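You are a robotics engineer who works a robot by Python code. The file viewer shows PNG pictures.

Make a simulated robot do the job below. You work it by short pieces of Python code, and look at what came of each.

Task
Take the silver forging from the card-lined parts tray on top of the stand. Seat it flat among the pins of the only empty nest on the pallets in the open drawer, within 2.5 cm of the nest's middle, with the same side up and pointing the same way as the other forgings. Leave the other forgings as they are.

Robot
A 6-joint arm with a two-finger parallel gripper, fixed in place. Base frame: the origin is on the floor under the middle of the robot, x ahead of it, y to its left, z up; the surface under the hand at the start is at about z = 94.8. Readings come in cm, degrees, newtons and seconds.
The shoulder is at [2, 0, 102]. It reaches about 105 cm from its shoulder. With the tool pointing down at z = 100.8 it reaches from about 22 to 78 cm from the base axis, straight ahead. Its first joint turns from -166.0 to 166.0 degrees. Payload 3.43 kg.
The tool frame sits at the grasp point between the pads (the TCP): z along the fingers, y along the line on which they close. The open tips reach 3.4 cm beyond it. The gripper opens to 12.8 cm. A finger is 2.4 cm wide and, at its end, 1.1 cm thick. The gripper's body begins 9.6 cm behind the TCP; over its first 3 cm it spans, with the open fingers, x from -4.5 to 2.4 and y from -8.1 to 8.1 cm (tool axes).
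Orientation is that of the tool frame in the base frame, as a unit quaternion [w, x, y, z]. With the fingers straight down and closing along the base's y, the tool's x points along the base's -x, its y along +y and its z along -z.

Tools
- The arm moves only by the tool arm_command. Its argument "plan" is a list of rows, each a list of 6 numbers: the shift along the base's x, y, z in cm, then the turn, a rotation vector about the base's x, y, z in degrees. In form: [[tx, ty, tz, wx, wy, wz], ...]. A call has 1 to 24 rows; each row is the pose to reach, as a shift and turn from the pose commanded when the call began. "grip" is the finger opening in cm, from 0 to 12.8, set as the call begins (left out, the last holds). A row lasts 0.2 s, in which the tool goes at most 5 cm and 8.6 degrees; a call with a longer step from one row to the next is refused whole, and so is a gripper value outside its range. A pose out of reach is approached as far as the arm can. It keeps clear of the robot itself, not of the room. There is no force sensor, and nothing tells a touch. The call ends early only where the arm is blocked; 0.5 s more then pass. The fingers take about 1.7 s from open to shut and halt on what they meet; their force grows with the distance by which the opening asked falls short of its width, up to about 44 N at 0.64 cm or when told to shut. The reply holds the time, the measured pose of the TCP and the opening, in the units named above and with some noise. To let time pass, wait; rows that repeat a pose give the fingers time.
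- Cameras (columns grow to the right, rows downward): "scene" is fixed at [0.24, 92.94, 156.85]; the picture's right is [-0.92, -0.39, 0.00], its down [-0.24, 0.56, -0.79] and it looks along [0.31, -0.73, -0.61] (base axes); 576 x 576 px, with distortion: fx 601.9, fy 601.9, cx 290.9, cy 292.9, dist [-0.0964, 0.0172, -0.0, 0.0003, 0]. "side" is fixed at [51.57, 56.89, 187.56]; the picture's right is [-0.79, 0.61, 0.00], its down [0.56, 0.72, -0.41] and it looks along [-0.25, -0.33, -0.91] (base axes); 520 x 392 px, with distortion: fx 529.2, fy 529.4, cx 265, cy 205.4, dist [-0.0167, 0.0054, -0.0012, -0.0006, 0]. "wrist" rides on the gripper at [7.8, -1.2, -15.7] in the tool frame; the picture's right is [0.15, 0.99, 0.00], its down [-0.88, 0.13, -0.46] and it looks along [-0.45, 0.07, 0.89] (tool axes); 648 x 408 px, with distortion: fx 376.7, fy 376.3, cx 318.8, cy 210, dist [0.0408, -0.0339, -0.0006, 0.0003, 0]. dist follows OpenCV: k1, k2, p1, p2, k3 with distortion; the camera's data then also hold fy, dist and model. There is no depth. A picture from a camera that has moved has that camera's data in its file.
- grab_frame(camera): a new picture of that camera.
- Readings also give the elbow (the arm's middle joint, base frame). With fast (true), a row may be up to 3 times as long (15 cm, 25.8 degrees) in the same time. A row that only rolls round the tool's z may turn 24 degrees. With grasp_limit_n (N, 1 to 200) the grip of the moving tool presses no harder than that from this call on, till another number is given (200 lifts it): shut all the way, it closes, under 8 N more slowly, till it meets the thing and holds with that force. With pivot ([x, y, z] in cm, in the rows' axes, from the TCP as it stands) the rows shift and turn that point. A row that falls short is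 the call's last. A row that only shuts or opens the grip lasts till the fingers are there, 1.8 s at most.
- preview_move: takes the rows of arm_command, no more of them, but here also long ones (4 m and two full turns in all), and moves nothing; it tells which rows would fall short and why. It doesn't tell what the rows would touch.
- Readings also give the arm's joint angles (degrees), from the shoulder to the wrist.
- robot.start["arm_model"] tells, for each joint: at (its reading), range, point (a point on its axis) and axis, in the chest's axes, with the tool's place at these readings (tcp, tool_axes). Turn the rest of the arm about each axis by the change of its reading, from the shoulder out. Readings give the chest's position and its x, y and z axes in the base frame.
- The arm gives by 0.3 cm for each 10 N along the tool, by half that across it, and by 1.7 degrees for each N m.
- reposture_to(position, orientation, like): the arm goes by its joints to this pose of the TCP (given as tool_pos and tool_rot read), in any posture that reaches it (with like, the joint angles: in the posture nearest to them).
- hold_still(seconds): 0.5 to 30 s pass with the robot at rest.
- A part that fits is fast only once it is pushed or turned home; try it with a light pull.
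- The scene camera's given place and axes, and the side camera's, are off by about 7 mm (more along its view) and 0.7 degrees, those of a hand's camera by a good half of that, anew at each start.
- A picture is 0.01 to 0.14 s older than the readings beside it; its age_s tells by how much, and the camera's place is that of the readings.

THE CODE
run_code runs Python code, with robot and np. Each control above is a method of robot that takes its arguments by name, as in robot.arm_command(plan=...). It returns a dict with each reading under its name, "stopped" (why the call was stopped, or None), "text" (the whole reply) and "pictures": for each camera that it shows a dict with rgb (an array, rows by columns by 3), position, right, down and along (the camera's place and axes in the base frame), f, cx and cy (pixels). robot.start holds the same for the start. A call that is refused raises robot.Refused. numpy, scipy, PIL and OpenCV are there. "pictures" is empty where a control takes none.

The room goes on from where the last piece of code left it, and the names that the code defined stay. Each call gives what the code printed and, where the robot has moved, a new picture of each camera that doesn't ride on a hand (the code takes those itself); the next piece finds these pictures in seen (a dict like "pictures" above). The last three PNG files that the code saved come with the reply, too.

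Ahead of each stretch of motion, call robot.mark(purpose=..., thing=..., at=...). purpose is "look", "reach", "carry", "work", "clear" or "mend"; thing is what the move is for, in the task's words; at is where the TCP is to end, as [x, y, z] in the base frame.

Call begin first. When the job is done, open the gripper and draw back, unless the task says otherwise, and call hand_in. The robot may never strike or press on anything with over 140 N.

Request:
begin()

```text
The code runs in /workdir/runs/start0.
t: 0.0
tool_pos: [41.15, 14.17, 127.4]
tool_rot: [0.0, 0.0, 1.0, 0.0]
width: 12.8
joint angles: [-19.9, -1.7, 0.0, 82.0, 0.0, 99.7, 19.9]
elbow: [4.72, 1.16, 142.12]
chest position: [0.07, 0.05, 101.97]
chest axes: [[1.0, 0.0004, -0.0002], [-0.0004, 1.0, 0.0], [0.0002, 0.0, 1.0]]
at 0 s; pictures: scene, side
```

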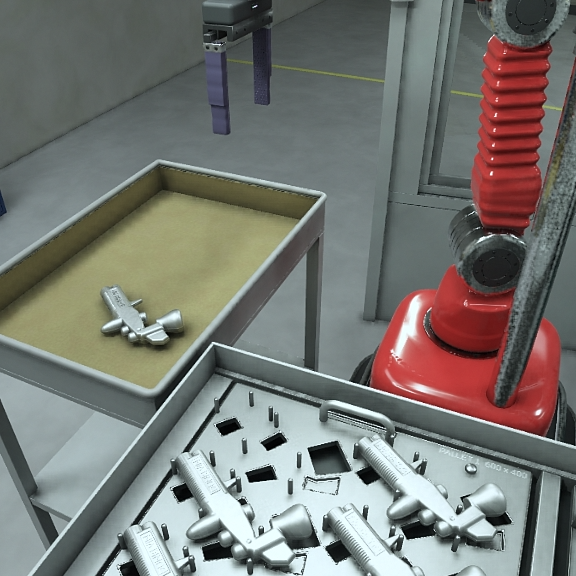

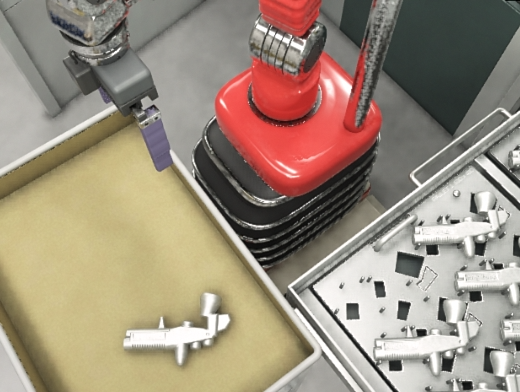

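```python
import numpy as np, cv2
from PIL import Image
s=robot.start
print(s.keys())
for k,v in s.items():
    if k not in('pictures',): print(k,v)
for n,p in s['pictures'].items():
    print(n,{k:v for k,v in p.items() if k!='rgb'})
r=robot.grab_frame(camera='wrist')
print(r.keys()); print(r['text'])
pw=r['pictures']['wrist']
print({k:v for k,v in pw.items() if k!='rgb'})
Image.fromarray(pw['rgb']).resize((1296,816),Image.LANCZOS).save('w0.png')
Image.fromarray(s['pictures']['scene']['rgb']).resize((1152,1152),Image.LANCZOS).save('sc0.png')
Image.fromarray(s['pictures']['side']['rgb']).resize((1300,980),Image.LANCZOS).save('si0.png')
```

```text
dict_keys(['stopped', 'text', 't', 'tool_pos', 'tool_rot', 'width', 'joint angles', 'elbow', 'chest position', 'chest axes', 'pictures', 'arm_model'])
stopped None
text t: 0.0
tool_pos: [41.15, 14.17, 127.4]
tool_rot: [0.0, 0.0, 1.0, 0.0]
width: 12.8
joint angles: [-19.9, -1.7, 0.0, 82.0, 0.0, 99.7, 19.9]
elbow: [4.72, 1.16, 142.12]
chest position: [0.07, 0.05, 101.97]
chest axes: [[1.0, 0.0004, -0.0002], [-0.0004, 1.0, 0.0], [0.0002, 0.0, 1.0]]
t 0.0
tool_pos [41.15, 14.17, 127.4]
tool_rot [0.0, 0.0, 1.0, 0.0]
width 12.8
joint angles [-19.9, -1.7, 0.0, 82.0, 0.0, 99.7, 19.9]
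elbow [4.72, 1.16, 142.12]
chest position [0.07, 0.05, 101.97]
chest axes [[1.0, 0.0004, -0.0002], [-0.0004, 1.0, 0.0], [0.0002, 0.0, 1.0]]
arm_model {'at': [-19.94, -1.74, 0.0, 82.02, -0.01, 99.72, 19.92], 'range': [[-164.0, 164.0], [-84.0, 118.0], [0.0, 0.0], [2.0, 147.0], [-164.0, 164.0], [-115.0, 115.0], [-172.0, 172.0]], 'point': [[1.98, 0.0, -17.35], [1.98, 0.0, 0.15], [1.63, -0.13, 12.09], [4.6, 0.95, 40.09], [15.87, 5.04, 46.21], [41.17, 14.22, 50.83], [41.17, 14.22, 43.83]], 'axis': [[0.0002, 0.0, -1.0], [-0.3411, 0.94, 0.0], [0.0, 0.0, 0.0], [-0.3411, 0.94, 0.0], [0.9265, 0.3362, 0.169], [-0.3411, 0.94, -0.0001], [0.0002, -0.0001, -1.0]], 'slides': [False, False, False, False, False, False, False], 'tcp': [41.17, 14.22, 25.73], 'tool_axes': [[-1.0, -0.0004, -0.0002], [-0.0004, 1.0, -0.0001], [0.0002, -0.0001, -1.0]]}
scene {'position': array([  0.24,  92.94, 156.85]), 'right': array([-0.9201, -0.3918,  0.    ]), 'down': array([-0.2391,  0.5616, -0.7921]), 'along': array([ 0.3103, -0.7288, -0.6104]), 'f': 601.9, 'cx': 290.9, 'cy': 292.9, 'fy': 601.9, 'dist': array([-0.0964,  0.0172, -0.    ,  0.0003,  0.    ]), 'model': 'radial', 'age_s': 0.027}
wrist {'position': array([ 33.57,  13.12, 143.17]), 'right': array([-1.470e-01,  9.891e-01,  1.000e-04]), 'down': array([0.8808, 0.1308, 0.4549]), 'along': array([ 0.45  ,  0.0669, -0.8905]), 'f': 376.7, 'cx': 318.8, 'cy': 210.0, 'fy': 376.3, 'dist': array([ 0.0408, -0.0339, -0.0006,  0.0003,  0.    ]), 'model': 'radial', 'age_s': 0.027}
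side {'position': array([ 51.57,  56.89, 187.56]), 'right': array([-0.7907,  0.6122,  0.    ]), 'down': array([ 0.5576,  0.7202, -0.4128]), 'along': array([-0.2527, -0.3264, -0.9108]), 'f': 529.2, 'cx': 265.0, 'cy': 205.4, 'fy': 529.4, 'dist': array([-0.0167,  0.0054, -0.0012, -0.0006,  0.    ]), 'model': 'radial', 'age_s': 0.042}
dict_keys(['stopped', 'text', 'taken', 'pictures'])
taken
{'position': array([ 33.57,  13.12, 143.17]), 'right': array([-1.470e-01,  9.891e-01,  1.000e-04]), 'down': array([0.8808, 0.1308, 0.4549]), 'along': array([ 0.45  ,  0.0669, -0.8905]), 'f': 376.7, 'cx': 318.8, 'cy': 210.0, 'fy': 376.3, 'dist': array([ 0.0408, -0.0339, -0.0006,  0.0003,  0.    ]), 'model': 'radial', 'age_s': 0.027}
at 0 s; pictures: w0.png, sc0.png, si0.png
```

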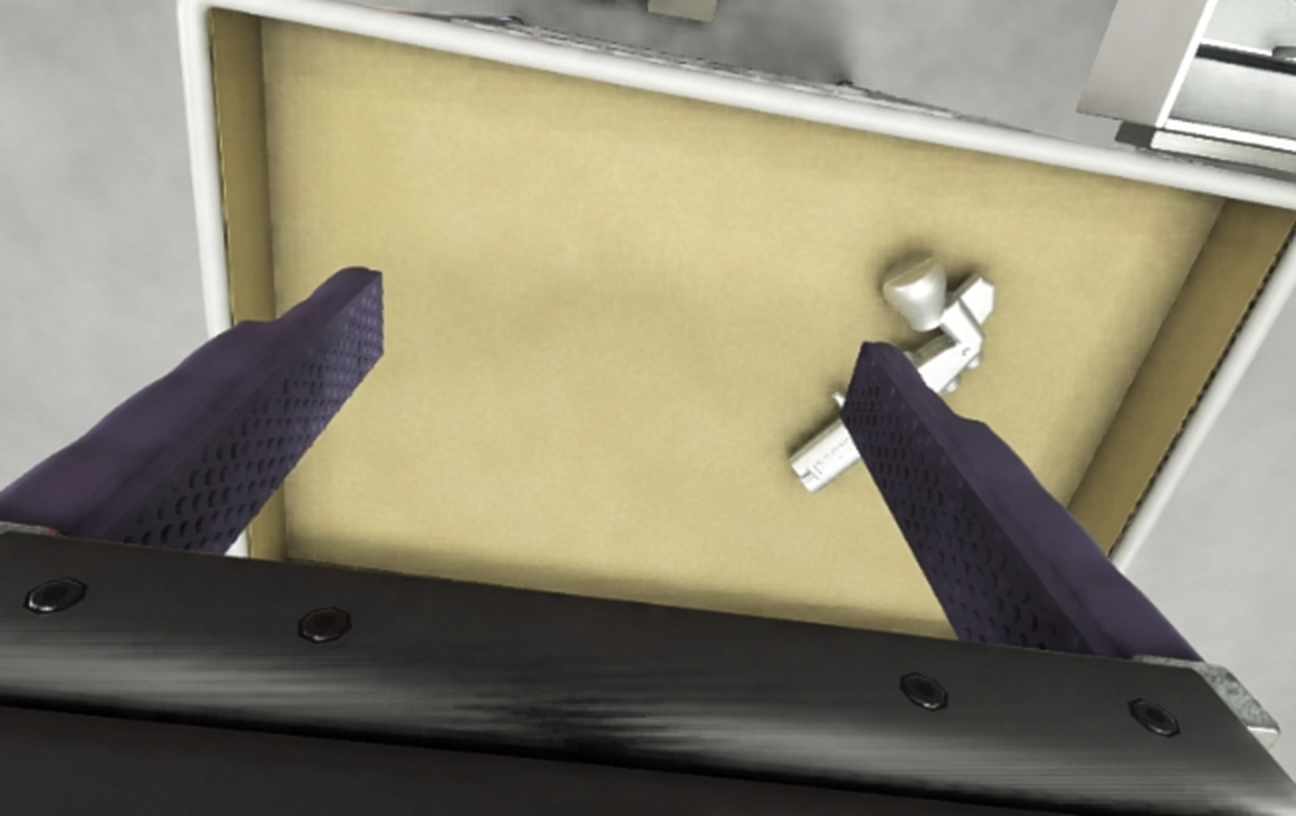

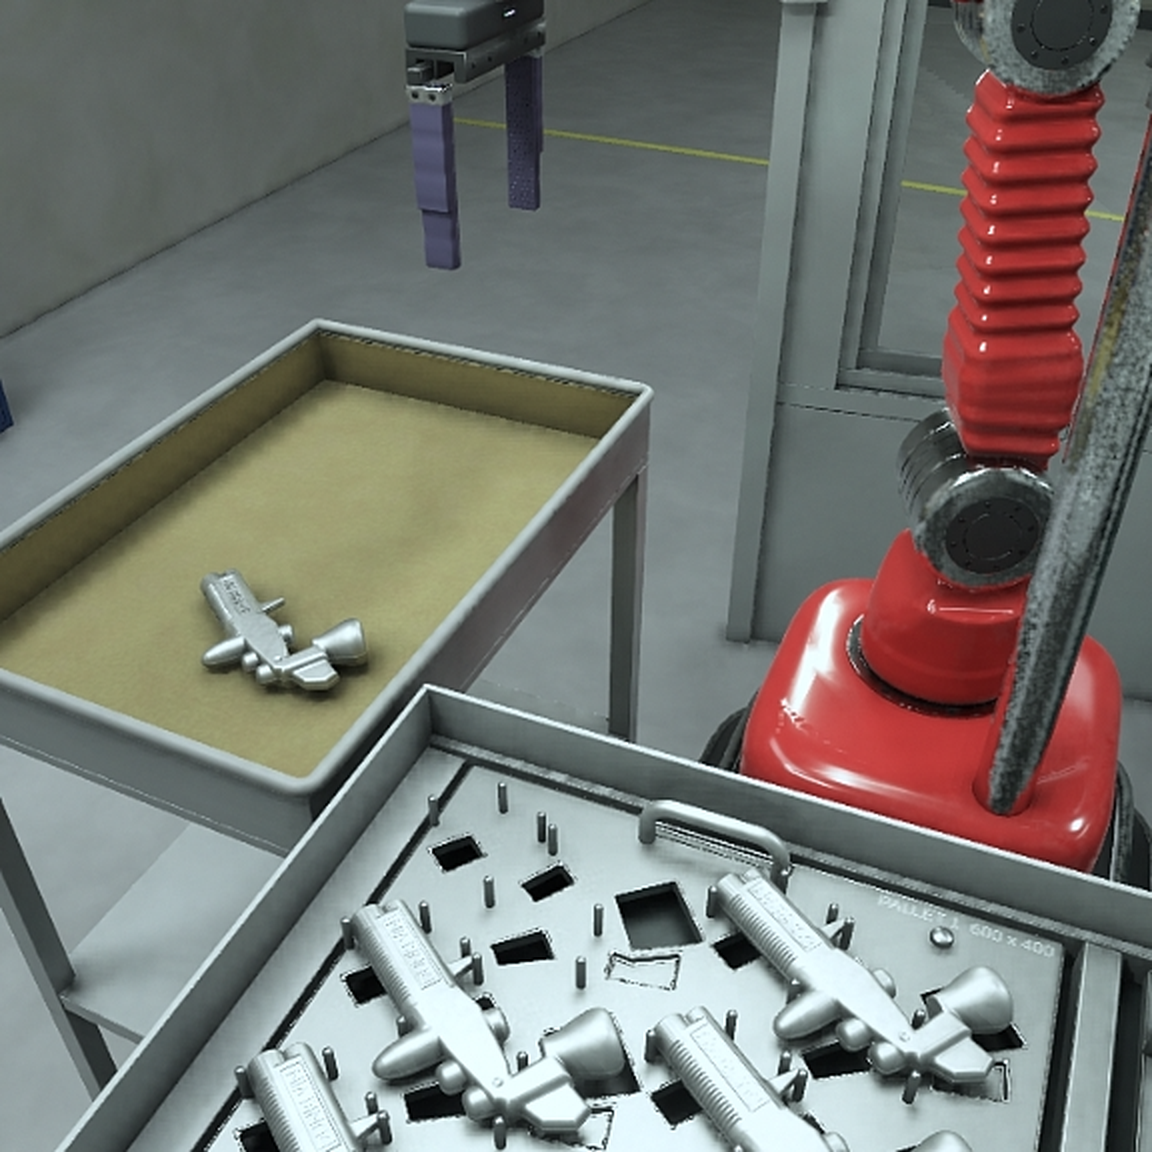

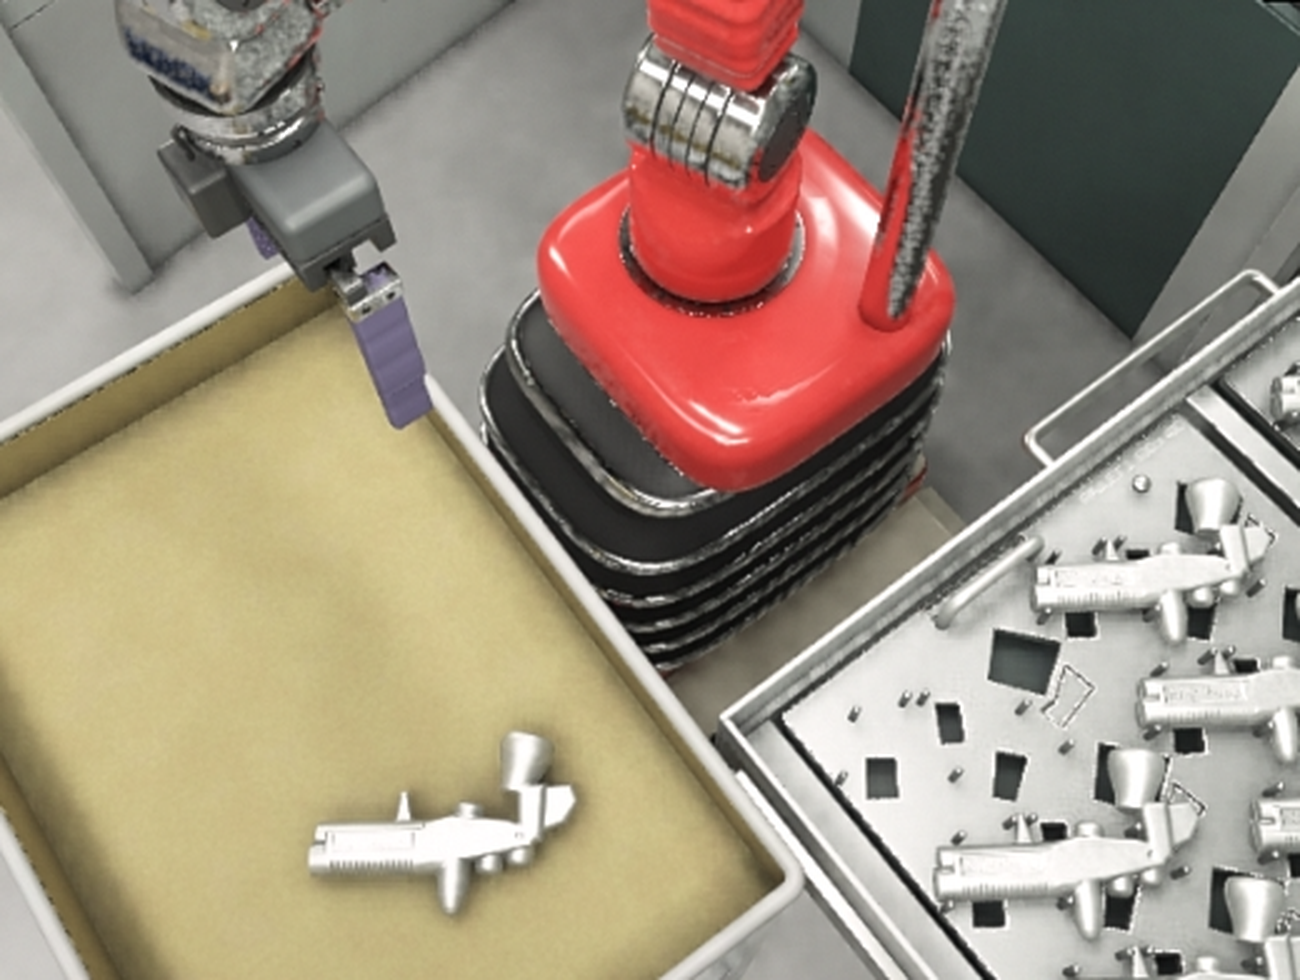

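```python
from scipy.spatial.transform import Rotation as Rot
from scipy.optimize import least_squares
from PIL import ImageDraw
P0={'scene':s['pictures']['scene'],'side':s['pictures']['side'],'wrist':pw}
def K(p): return np.array([[p['f'],0,p['cx']],[0,p['fy'],p['cy']],[0,0,1.]])
def Rm(p):
    R=np.array([p['right'],p['down'],p['along']],float)
    u,_,vt=np.linalg.svd(R); return u@vt
def ray(p,uv):
    n=cv2.undistortPoints(np.array([[uv]],float),K(p),np.array(p['dist'],float))[0,0]
    d=Rm(p).T@np.array([n[0],n[1],1.]); return np.array(p['position'],float),d/np.linalg.norm(d)
def proj(p,X):
    X=np.atleast_2d(np.array(X,float))
    c=(X-np.array(p['position']))@Rm(p).T
    uv,_=cv2.projectPoints(c,np.zeros(3),np.zeros(3),K(p),np.array(p['dist'],float))
    return uv[:,0]
def onz(p,uv,z):
    o,d=ray(p,uv); return o+d*(z-o[2])/d[2]
def tri(obs):
    A=np.zeros((3,3));b=np.zeros(3);rs=[]
    for p,uv in obs:
        o,d=ray(p,uv);M=np.eye(3)-np.outer(d,d);A+=M;b+=M@o;rs.append((o,M))
    X=np.linalg.solve(A,b)
    return X,[float(np.linalg.norm(M@(X-o))) for o,M in rs]
def crop(p,box,sc,name,step=10,pts=None):
    rgb=p['rgb'] if isinstance(p,dict) else p
    x0,y0,x1,y1=box
    im=Image.fromarray(rgb).crop(box).resize(((x1-x0)*sc,(y1-y0)*sc),Image.BICUBIC)
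    d=ImageDraw.Draw(im)
    for x in range((x0//step+1)*step,x1,step):
        X=(x-x0+.5)*sc; d.line([(X,0),(X,8)],fill=(255,0,0)); d.text((X+2,8),str(x),fill=(255,0,0))
    for y in range((y0//step+1)*step,y1,step):
        Y=(y-y0+.5)*sc; d.line([(0,Y),(8,Y)],fill=(255,0,0)); d.text((10,Y-5),str(y),fill=(255,0,0))
    if pts is not None:
        for q in pts:
            X=(q[0]-x0+.5)*sc;Y=(q[1]-y0+.5)*sc
            d.ellipse([X-2,Y-2,X+2,Y+2],fill=(255,0,0))
    im.save(name); return im
crop(P0['scene'],(160,370,400,576),5,'a.png')
crop(P0['side'],(300,210,520,392),6,'b.png')
crop(P0['side'],(110,280,250,380),8,'c.png');
```

```text
at 0 s; pictures: a.png, b.png, c.png
```

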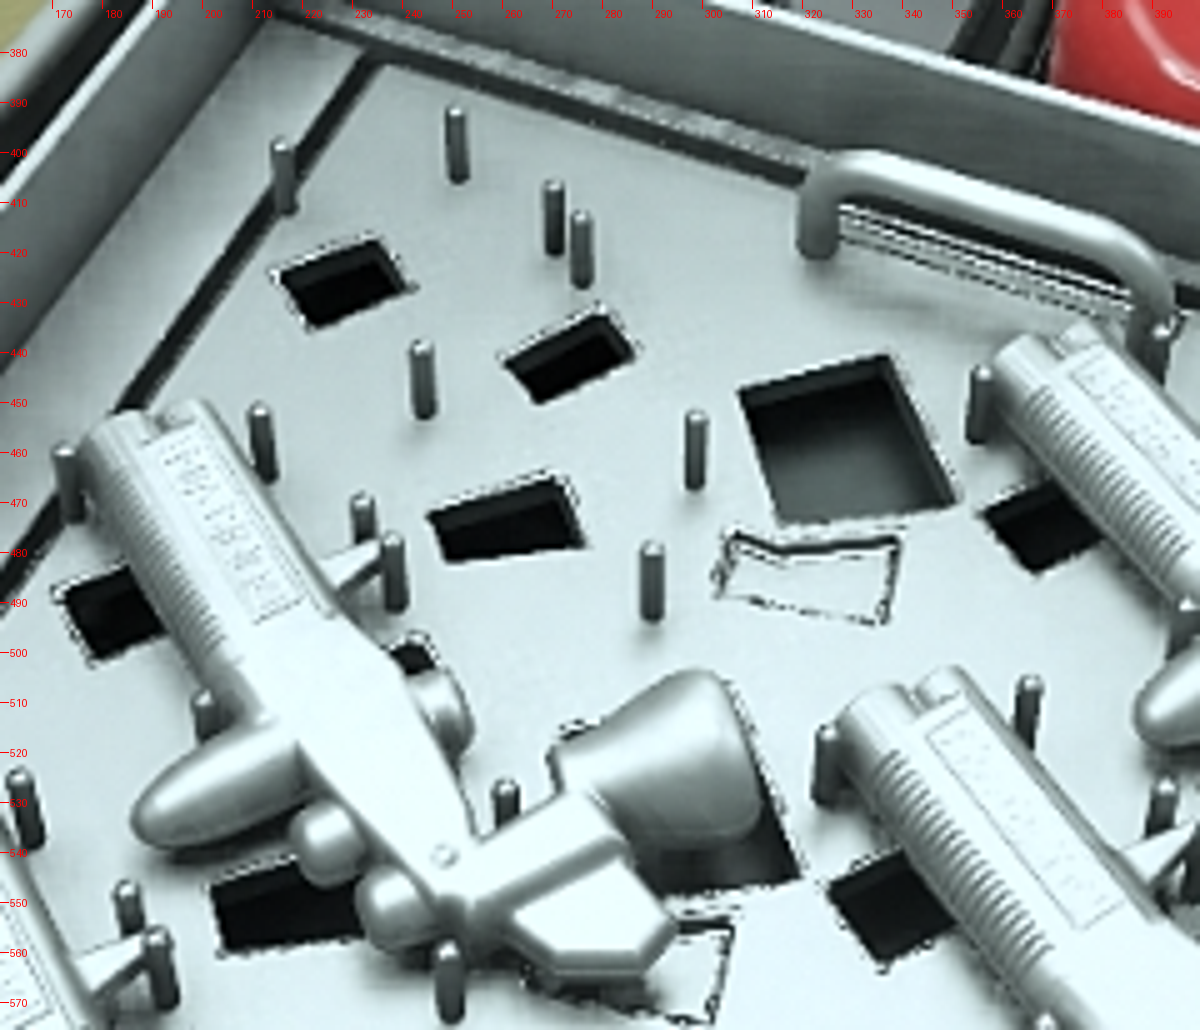

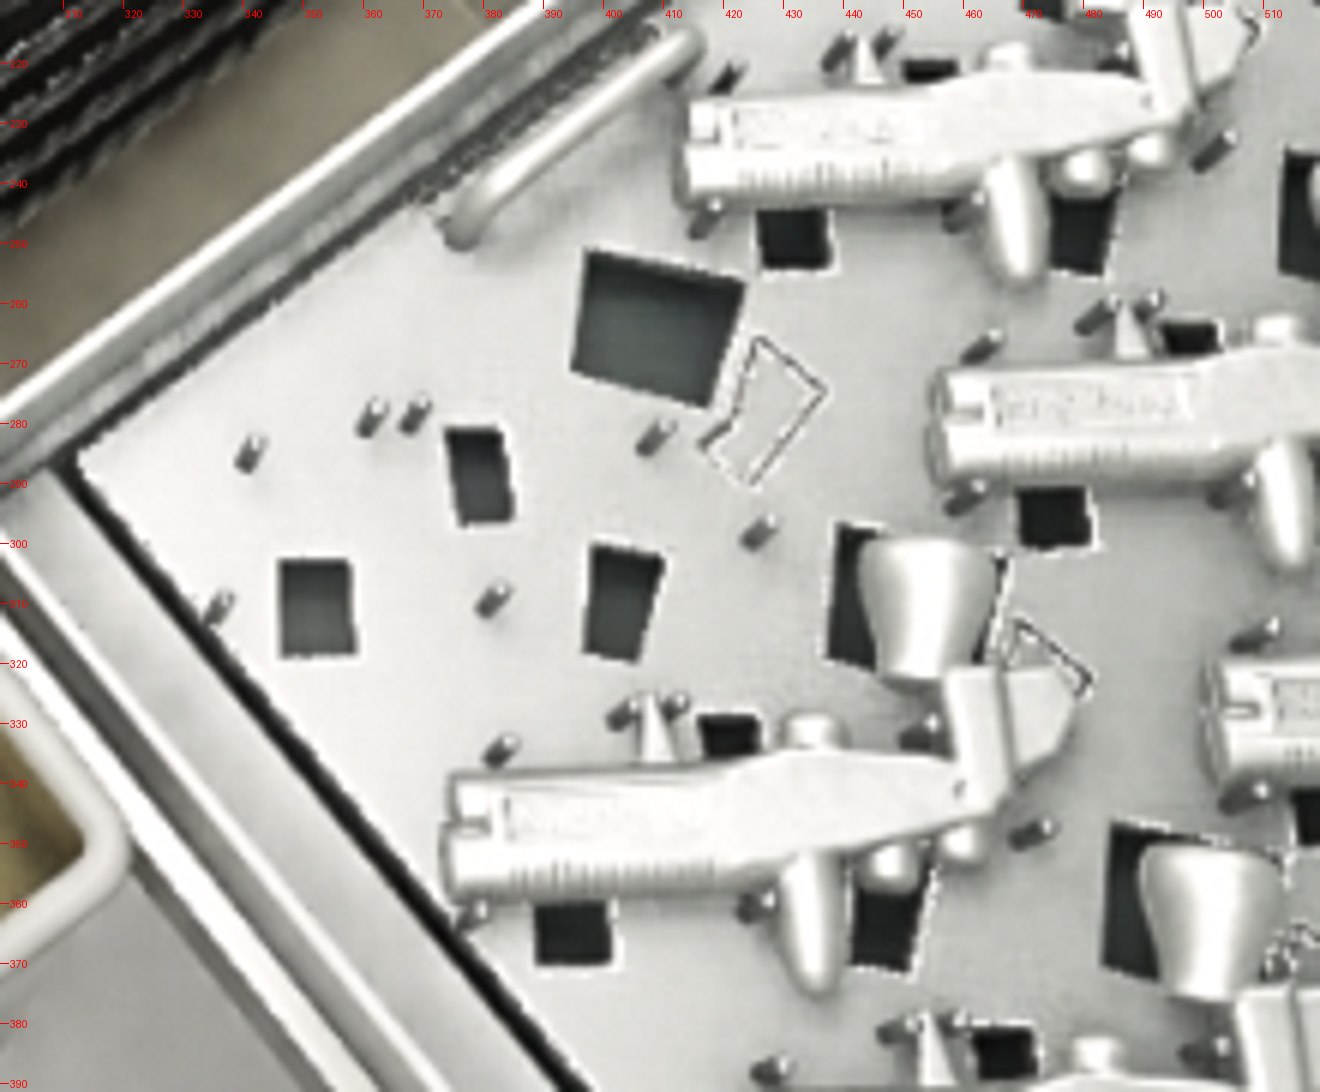

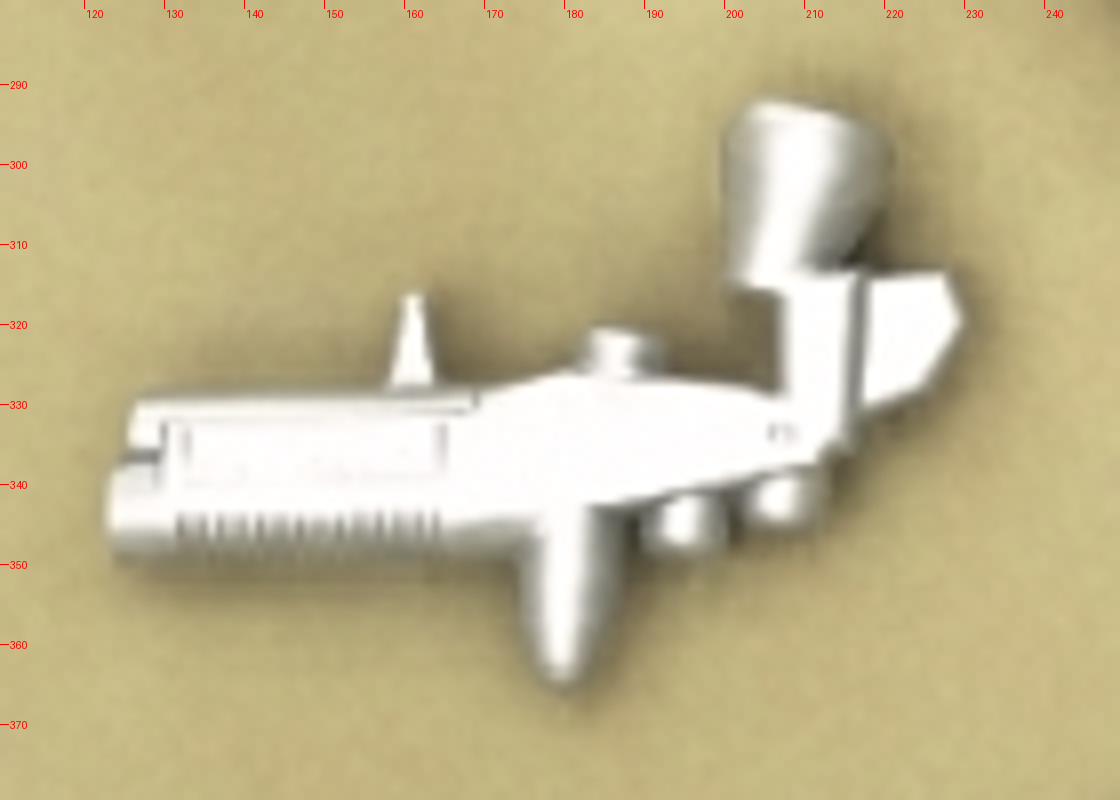

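```python
crop(P0['scene'],(90,275,200,360),10,'a.png')
crop(P0['wrist'],(380,115,510,255),8,'b.png')
def A(x,y): return (160+x/5-.5,370+y/5-.5)
def B(x,y): return (300+x/6-.5,210+y/6-.5)
sc,si=P0['scene'],P0['side']
# pin tops in empty nest
pairs={'p1':((283,146),(224,598)),'p2':((455,113),(255,443)),'p3':((553,187),(379,406)),'p4':((581,217),(422,404)),'p5':((422,347),(501,590)),'p6':((696,417),(665,428)),'p7':((651,547),(767,523)),
'n1':((66,452),(480,912)),'n2':((260,411),(509,743)),'n3':((362,500),(634,707)),'n4':((392,540),(680,704)),'n5':((205,697),(765,903)),'n6':((506,787),(931,722)),'n7':((449,949),(1046,827)),
'hA':((739,392),(586,247)),'hB':((889,353),(747,282)),'hC':((960,505),(713,411)),'hD':((780,525),(570,370)),
'corner':((386,65),(80,457))}
for k,(a,b) in pairs.items():
    X,e=tri([(sc,A(*a)),(si,B(*b))]);print(k,X.round(2),np.round(e,2))
```

```text
p1 [29.47 48.07 99.26] [0.32 0.32]
p2 [25.88 45.26 99.28] [0.37 0.37]
p3 [22.42 46.66 99.44] [0.4 0.4]
p4 [21.38 47.35 99.46] [0.36 0.36]
p5 [23.22 52.67 99.5 ] [0.28 0.28]
p6 [16.38 52.11 99.66] [0.28 0.28]
p7 [15.97 55.85 99.62] [0.22 0.22]
n1 [29.55 58.71 99.36] [0.19 0.19]
n2 [25.91 55.9  99.47] [0.23 0.23]
n3 [22.52 57.28 99.6 ] [0.2 0.2]
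n4 [21.43 57.98 99.57] [0.18 0.18]
n5 [23.33 63.22 99.56] [0.13 0.13]
n6 [16.39 62.62 99.73] [0.2 0.2]
n7 [15.93 66.46 99.8 ] [0.11 0.11]
hA [15.17 48.   98.05] [2.22 2.22]
hB [ 12.41  50.5  102.01] [0.17 0.17]
hC [11.78 51.13 95.99] [1.66 1.66]
hD [14.89 48.88 92.5 ] [0.75 0.75]
corner [29.54 42.16 96.68] [0.47 0.47]
at 0 s; pictures: a.png, b.png
```

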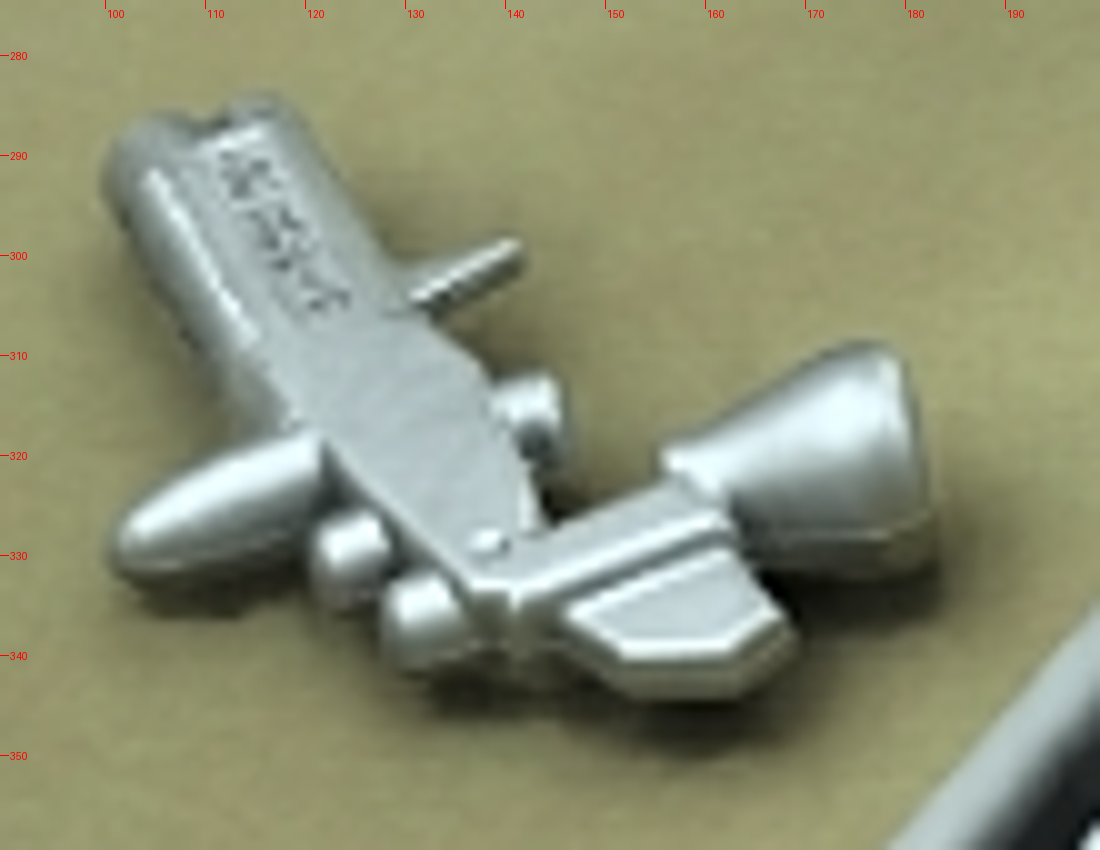

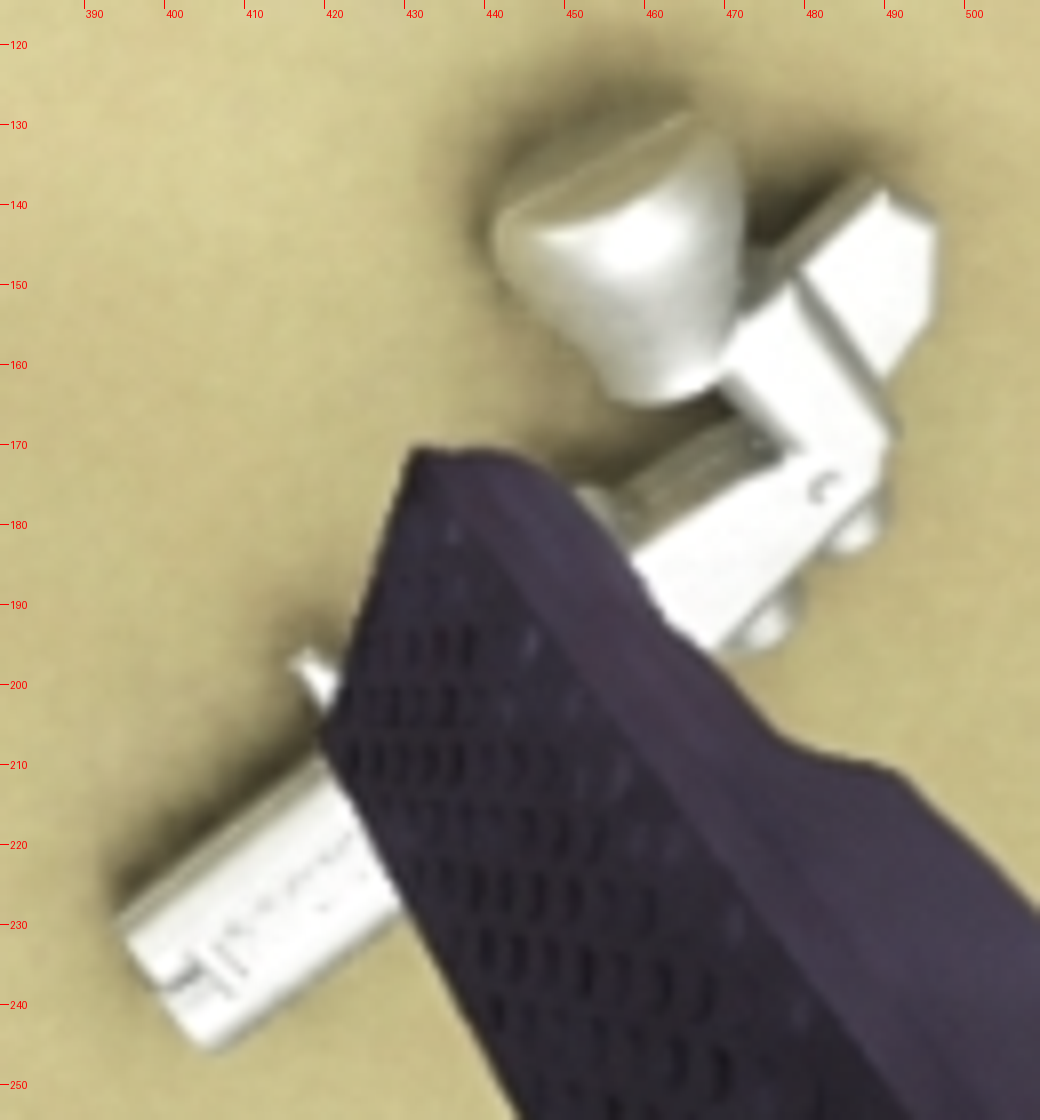

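```python
wr=P0['wrist']
L={'dimple':((138.3,328.3),(207.2,333.5),(482.4,175.4)),
'spike':((141,299.5),(161.2,316),(416.8,196.5)),
'notch':((111,287),(129.5,336.5),(404,235.5)),
't1':((167.5,336),(227.5,313.7),(490,139)),
't2':((162.5,340),(229.5,319.5),(496,143)),
't3':((152,340),(225,327.5),(495.5,154)),
't0':((162.5,329.5),(217.5,314),(480,148.5)),
'nose':((101,330),(179.7,365),None)}
for k,(a,b,c) in L.items():
    X,e=tri([(sc,a),(si,b)]);print(k,X.round(2),np.round(e,2),end=' | ')
    if c: 
        X,e=tri([(sc,a),(si,b),(wr,c)]);print(X.round(2),np.round(e,2),onz(wr,c,97.5).round(2))
    print()
N={'dimple':((444,856),(962,789)),'spike':((380,545),(652,694)),'notch':((172,425),(487,824)),'t1':((672,928),(1068,672)),'t2':((643,960),(1082,699)),'t3':((553,962),(1060,745)),'t0':((615,868),(1010,672)),'nose':((135,820),(820,997))}
for k,(a,b) in N.items():
    X,e=tri([(sc,A(*a)),(si,B(*b))]);print(k,X.round(2),np.round(e,2))
# finger tip check
T=np.array([41.15,14.17,127.4])
tips=[T+[dx,sy*dy,-3.4] for sy in(-1,1) for dy in(6.4,7.5) for dx in(-1.2,1.2)]
crop(sc,(195,70,285,150),10,'a.png',pts=proj(sc,tips))
crop(si,(120,90,200,185),10,'b.png',pts=proj(si,tips))
crop(wr,(130,100,490,230),4,'c.png',pts=proj(wr,tips));
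```

```text
dimple [49.06 37.49 96.14] [0.48 0.48] | [49.06 37.46 96.09] [0.49 0.47 0.03] [48.58 36.72 97.5 ]

spike [53.76 29.93 94.97] [0.63 0.63] | [53.73 29.99 95.06] [0.61 0.64 0.04] [52.73 29.18 97.5 ]

notch [59.97 29.73 95.59] [0.59 0.59] | [59.98 29.7  95.54] [0.6  0.59 0.02] [58.88 29.   97.5 ]

t1 [44.28 36.75 95.64] [0.48 0.48] | [44.24 36.81 95.74] [0.48 0.49 0.05] [43.82 35.98 97.5 ]

t2 [44.58 37.74 95.52] [0.47 0.47] | [44.58 37.81 95.63] [0.45 0.5  0.07] [44.21 36.89 97.5 ]

t3 [46.02 38.41 95.56] [0.48 0.48] | [46.05 38.39 95.54] [0.48 0.49 0.04] [45.58 37.34 97.5 ]

t0 [45.73 35.79 95.72] [0.54 0.54] | [45.65 35.9  95.88] [0.54 0.55 0.1 ] [45.16 35.18 97.5 ]

nose [55.78 38.6  94.34] [0.48 0.48] | 
dimple [16.95 64.44 99.51] [0.21 0.21]
spike [21.77 57.5  98.78] [0.44 0.44]
notch [27.75 57.06 99.28] [0.12 0.12]
t1 [12.11 63.98 99.24] [0.14 0.14]
t2 [12.37 64.78 99.18] [0.18 0.18]
t3 [13.91 65.4  99.2 ] [0.35 0.35]
t0 [13.58 63.11 99.35] [0.32 0.32]
nose [23.6  65.96 98.65] [0.12 0.12]
at 0 s; pictures: a.png, b.png, c.png
```

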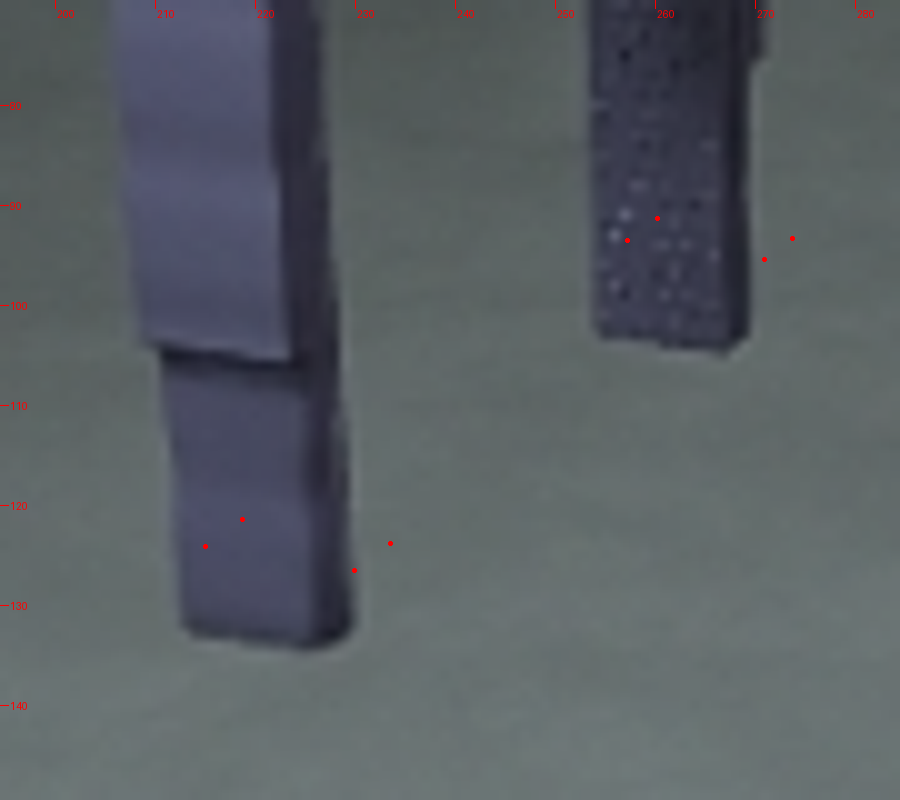

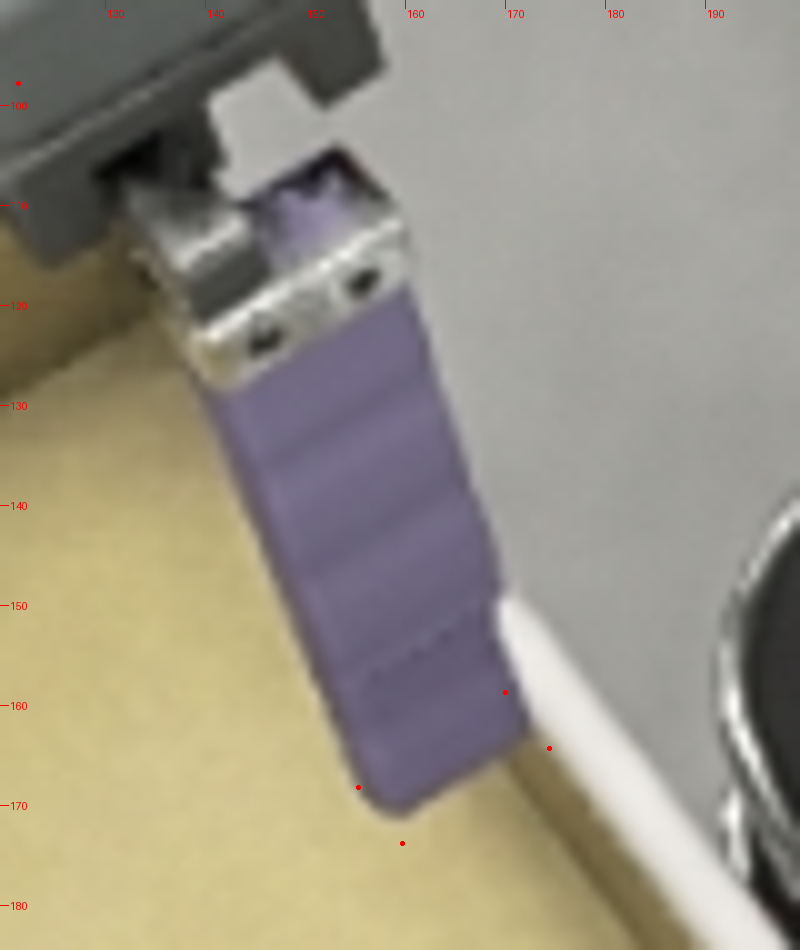

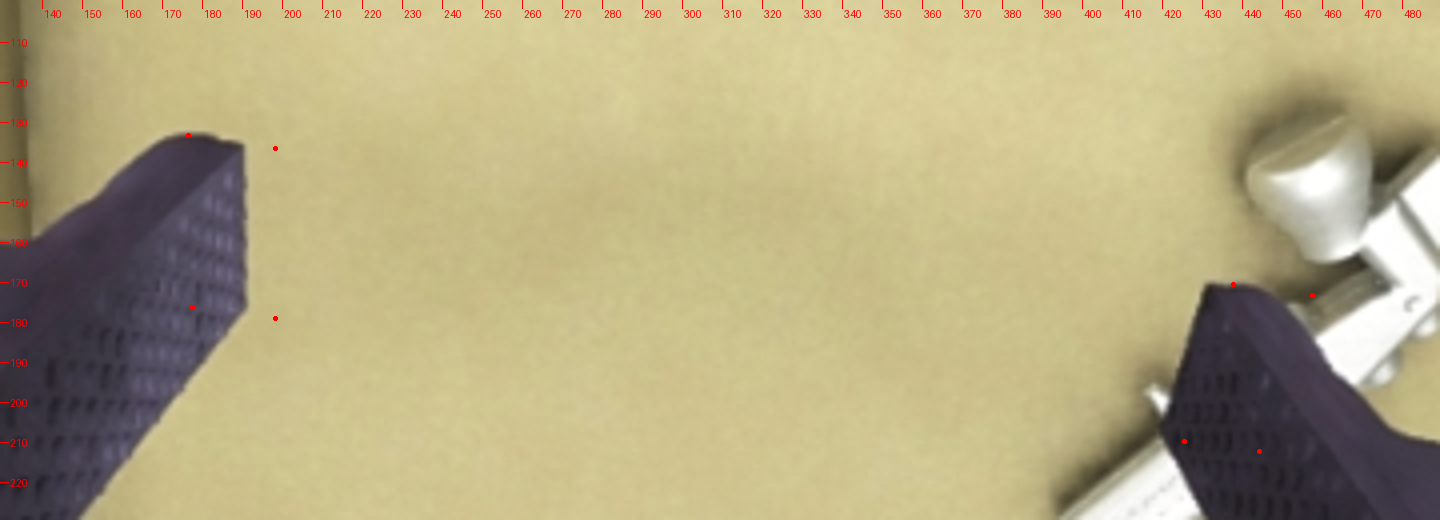

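```python
# bundle adjustment: fixed cameras + wrist mount
def toolR(q): return Rot.from_quat([q[1],q[2],q[3],q[0]]).as_matrix()
views={'sc':dict(p=sc,kind='scene'),'si':dict(p=si,kind='side'),'w0':dict(p=wr,kind='wrist')}
def adj(p,kind,par):
    d=par[kind];R=Rm(p)
    q=dict(p); q['position']=np.array(p['position'])+R.T@d[:3]
    R2=Rot.from_rotvec(np.radians(d[3:])).as_matrix()@R
    q['right'],q['down'],q['along']=R2; return q
def fproj(p,X):
    c=(np.atleast_2d(X)-p['position'])@np.array([p['right'],p['down'],p['along']]).T
    x=c[:,0]/c[:,2];y=c[:,1]/c[:,2];k1,k2,p1,p2,k3=p['dist'];r2=x*x+y*y;f=1+k1*r2+k2*r2*r2
    return np.c_[p['f']*(x*f+2*p1*x*y+p2*(r2+2*x*x))+p['cx'],p['fy']*(y*f+p1*(r2+2*y*y)+2*p2*x*y)+p['cy']]
obs={}
for k,(a,b) in pairs.items():
    if k[0]!='h': obs[k]=[('sc',A(*a),.6),('si',B(*b),.6)]
for k,(a,b) in N.items(): obs['N'+k]=[('sc',A(*a),1),('si',B(*b),1)]
for k,(a,b,c) in L.items(): obs['L'+k]=[('sc',a,.8),('si',b,.8)]+([('w0',c,.8)] if c else [])
known=[('w0',T+[-1.2,-6.4,-3.4],(190.3,135.5),1),('w0',T+[1.2,-6.4,-3.4],(191.2,176.3),1),('w0',T+[-1.2,6.4,-3.4],(431,170.3),1),('w0',T+[1.2,6.4,-3.4],(419.5,207),1),
('sc',T+[1.2,-6.4,-3.4],(253.8,103),1),('sc',T+[-1.2,-6.4,-3.4],(267,104.8),1),('sc',T+[-1.2,6.4,-3.4],(230,132.3),1),('sc',T+[1.2,7.3,-3.4],(212.8,133),1.5),
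('si',T+[-1.2,7.3,-3.4],(172.7,163),1.5),('si',T+[1.2,7.3,-3.4],(158.7,171.7),1.5)]
def BA(extra=None,verbose=True):
    names=list(obs); X0=np.array([tri([(views[v]['p'],uv) for v,uv,_ in obs[k]])[0] for k in names])
    def unpack(x): return {'scene':x[:6],'side':x[6:12],'wrist':x[12:18]},dict(zip(names,x[18:].reshape(-1,3)))
    def res(x):
        par,X=unpack(x);V={v:adj(d['p'],d['kind'],par) for v,d in views.items()}
        r=[par['scene']/[.5,.5,.8,.5,.5,.5],par['side']/[.5,.5,.8,.5,.5,.5],par['wrist']/[.3,.3,.4,.35,.35,.35]]
        for k in names:
            for v,uv,sg in obs[k]: r.append((fproj(V[v],X[k])[0]-uv)/sg)
        for v,Xk,uv,sg in known: r.append((fproj(V[v],Xk)[0]-uv)/sg)
        z=np.array([X[k][2] for k in names if k[0] in'pn' and k[1].isdigit()]); r.append((z-z.mean())/.08)
        if extra: r.append(np.array(extra(X,V)))
        return np.concatenate(r)
    o=least_squares(res,np.r_[np.zeros(18),X0.ravel()],loss='soft_l1',f_scale=1.5)
    par,X=unpack(o.x);V={v:adj(d['p'],d['kind'],par) for v,d in views.items()}
    if verbose:
        print('cost',o.cost,{k:v.round(2) for k,v in par.items()})
        for k in names: print(k,X[k].round(2),[(v,(fproj(V[v],X[k])[0]-uv).round(1).tolist()) for v,uv,_ in obs[k]])
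        for v,Xk,uv,sg in known: print(v,(fproj(V[v],Xk)[0]-uv).round(1))
    return par,X,V
par,X,V=BA()
def ortho(p,org,ang,z,ur,vr,ppc=45,name=None,pts=None):
    e1=np.array([np.cos(ang),np.sin(ang),0]);e2=np.array([-np.sin(ang),np.cos(ang),0])
    u=np.arange(ur[0],ur[1],1/ppc);v=np.arange(vr[1],vr[0],-1/ppc);U,Vv=np.meshgrid(u,v)
    Pw=np.array([org[0],org[1],z])+U[...,None]*e1+Vv[...,None]*e2
    uv=fproj(p,Pw.reshape(-1,3)).reshape(U.shape+(2,)).astype(np.float32)
    im=Image.fromarray(cv2.remap(p['rgb'],uv[...,0],uv[...,1],cv2.INTER_CUBIC));d=ImageDraw.Draw(im)
    for a in range(int(np.ceil(ur[0])),int(ur[1])+1):
        for b in range(int(np.ceil(vr[0])),int(vr[1])+1):
            x=(a-ur[0])*ppc;y=(vr[1]-b)*ppc;d.line([(x-2,y),(x+2,y)],fill=(0,90,255));d.line([(x,y-2),(x,y+2)],fill=(0,90,255))
        d.text(((a-ur[0])*ppc,0),str(a),fill=(255,0,0))
    for b in range(int(np.ceil(vr[0])),int(vr[1])+1): d.text((0,(vr[1]-b)*ppc-5),str(b),fill=(255,0,0))
    if pts is not None:
        for q in pts:
            w=np.array(q[:2])-np.array(org[:2]);x=(w@e1[:2]-ur[0])*ppc;y=(vr[1]-w@e2[:2])*ppc
            d.ellipse([x-.28*ppc,y-.28*ppc,x+.28*ppc,y+.28*ppc],outline=(255,0,0))
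    if name: im.save(name)
    return im
def frame(pre):
    d=X[pre+'dimple']-X[pre+'notch'];return X[pre+'notch'],np.arctan2(d[1],d[0])
for pre in 'LN': o,a=frame(pre);print(pre,o,np.degrees(a))
o,a=frame('N');ortho(V['si'],o,a,X['Ndimple'][2],(-8,19),(-7,17),name='a.png',pts=[X[k] for k in X if k[0] in'pn'])
o,a=frame('L');ortho(V['si'],o,a,X['Ldimple'][2],(-3,19),(-7,10),name='b.png');
```

```text
cost 16.869434781417546 {'scene': array([-0.32, -0.14, -0.54, -0.65, -0.59,  0.01]), 'side': array([ 0.14, -0.15,  0.68,  0.14,  0.15,  0.29]), 'wrist': array([ 0.3 ,  0.01,  0.03,  0.2 , -0.19,  0.1 ])}
p1 [ 29.42  47.76 100.14] [('sc', [-0.2, -0.0]), ('si', [0.1, -0.2])]
p2 [ 25.87  44.95 100.14] [('sc', [-0.1, -0.1]), ('si', [0.2, -0.1])]
p3 [ 22.44  46.3  100.15] [('sc', [0.1, -0.1]), ('si', [-0.0, 0.2])]
p4 [ 21.4   46.97 100.15] [('sc', [-0.0, 0.0]), ('si', [0.0, -0.0])]
p5 [ 23.24  52.26 100.16] [('sc', [-0.0, 0.1]), ('si', [-0.0, -0.1])]
p6 [ 16.41  51.64 100.17] [('sc', [-0.1, 0.2]), ('si', [-0.1, -0.2])]
p7 [ 16.    55.39 100.14] [('sc', [-0.2, 0.0]), ('si', [0.1, -0.3])]
n1 [ 29.5   58.31 100.14] [('sc', [-0.2, -0.0]), ('si', [0.1, -0.2])]
n2 [ 25.9   55.49 100.16] [('sc', [-0.1, 0.1]), ('si', [-0.0, -0.1])]
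n3 [ 22.54  56.82 100.17] [('sc', [-0.1, 0.2]), ('si', [-0.1, -0.3])]
n4 [ 21.45  57.53 100.16] [('sc', [-0.2, 0.1]), ('si', [0.0, -0.4])]
n5 [ 23.34  62.76 100.15] [('sc', [-0.2, 0.1]), ('si', [0.0, -0.3])]
n6 [ 16.44  62.14 100.15] [('sc', [0.1, -0.1]), ('si', [-0.0, 0.3])]
n7 [ 15.97  65.96 100.16] [('sc', [-0.1, 0.1]), ('si', [-0.1, -0.2])]
corner [29.49 41.89 97.59] [('sc', [0.2, -0.1]), ('si', [-0.0, 0.4])]
Ndimple [17.   63.97 99.92] [('sc', [0.3, -0.1]), ('si', [-0.0, 0.5])]
Nspike [21.86 57.13 99.33] [('sc', [0.8, -0.4]), ('si', [-0.1, 1.9])]
Nnotch [ 27.7   56.63 100.03] [('sc', [-0.6, 0.3]), ('si', [0.0, -1.0])]
Nt1 [12.14 63.47 99.57] [('sc', [-0.1, 0.1]), ('si', [0.0, -0.2])]
Nt2 [12.41 64.29 99.48] [('sc', [0.1, -0.1]), ('si', [-0.0, 0.3])]
Nt3 [14.03 64.98 99.48] [('sc', [0.8, -0.3]), ('si', [-0.1, 2.0])]
Nt0 [13.67 62.66 99.66] [('sc', [0.6, -0.3]), ('si', [-0.1, 1.4])]
Nnose [23.61 65.49 99.22] [('sc', [-0.1, 0.0]), ('si', [0.0, -0.1])]
Ldimple [48.74 37.35 97.34] [('sc', [0.3, 0.3]), ('si', [-0.3, -0.1]), ('w0', [0.2, 0.2])]
Lspike [53.28 30.05 96.48] [('sc', [0.3, -0.2]), ('si', [0.1, 0.4]), ('w0', [-0.1, 0.1])]
Lnotch [59.4  29.77 96.99] [('sc', [0.7, 0.5]), ('si', [-0.2, -0.1]), ('w0', [0.2, 0.6])]
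Lt1 [44.   36.71 96.98] [('sc', [-0.2, -0.2]), ('si', [0.2, 0.1]), ('w0', [-0.1, -0.1])]
Lt2 [44.35 37.68 96.86] [('sc', [-0.5, -0.3]), ('si', [-0.1, 0.2]), ('w0', [-0.1, -0.6])]
Lt3 [45.8  38.25 96.76] [('sc', [0.0, -0.0]), ('si', [-0.5, 0.2]), ('w0', [0.2, -0.3])]
Lt0 [45.36 35.83 97.15] [('sc', [0.2, -0.2]), ('si', [0.7, 0.3]), ('w0', [-0.3, 0.2])]
Lnose [55.31 38.57 95.79] [('sc', [0.1, -0.0]), ('si', [-0.0, 0.1])]
w0 [ 0.6 -1. ]
w0 [-0.   0.9]
w0 [ 0.1 -1. ]
w0 [-0.5  1.4]
sc [-0.3 -0.3]
sc [ 0.  -0.1]
sc [0.1 0.5]
sc [-0.4 -0.4]
si [ 0.7 -0.7]
si [-0.3  0.1]
L [59.39583614 29.77280585 96.98583895] 144.57892809303783
N [ 27.70172508  56.63006039 100.03300025] 145.55755621726234
at 0 s; pictures: a.png, b.png
```

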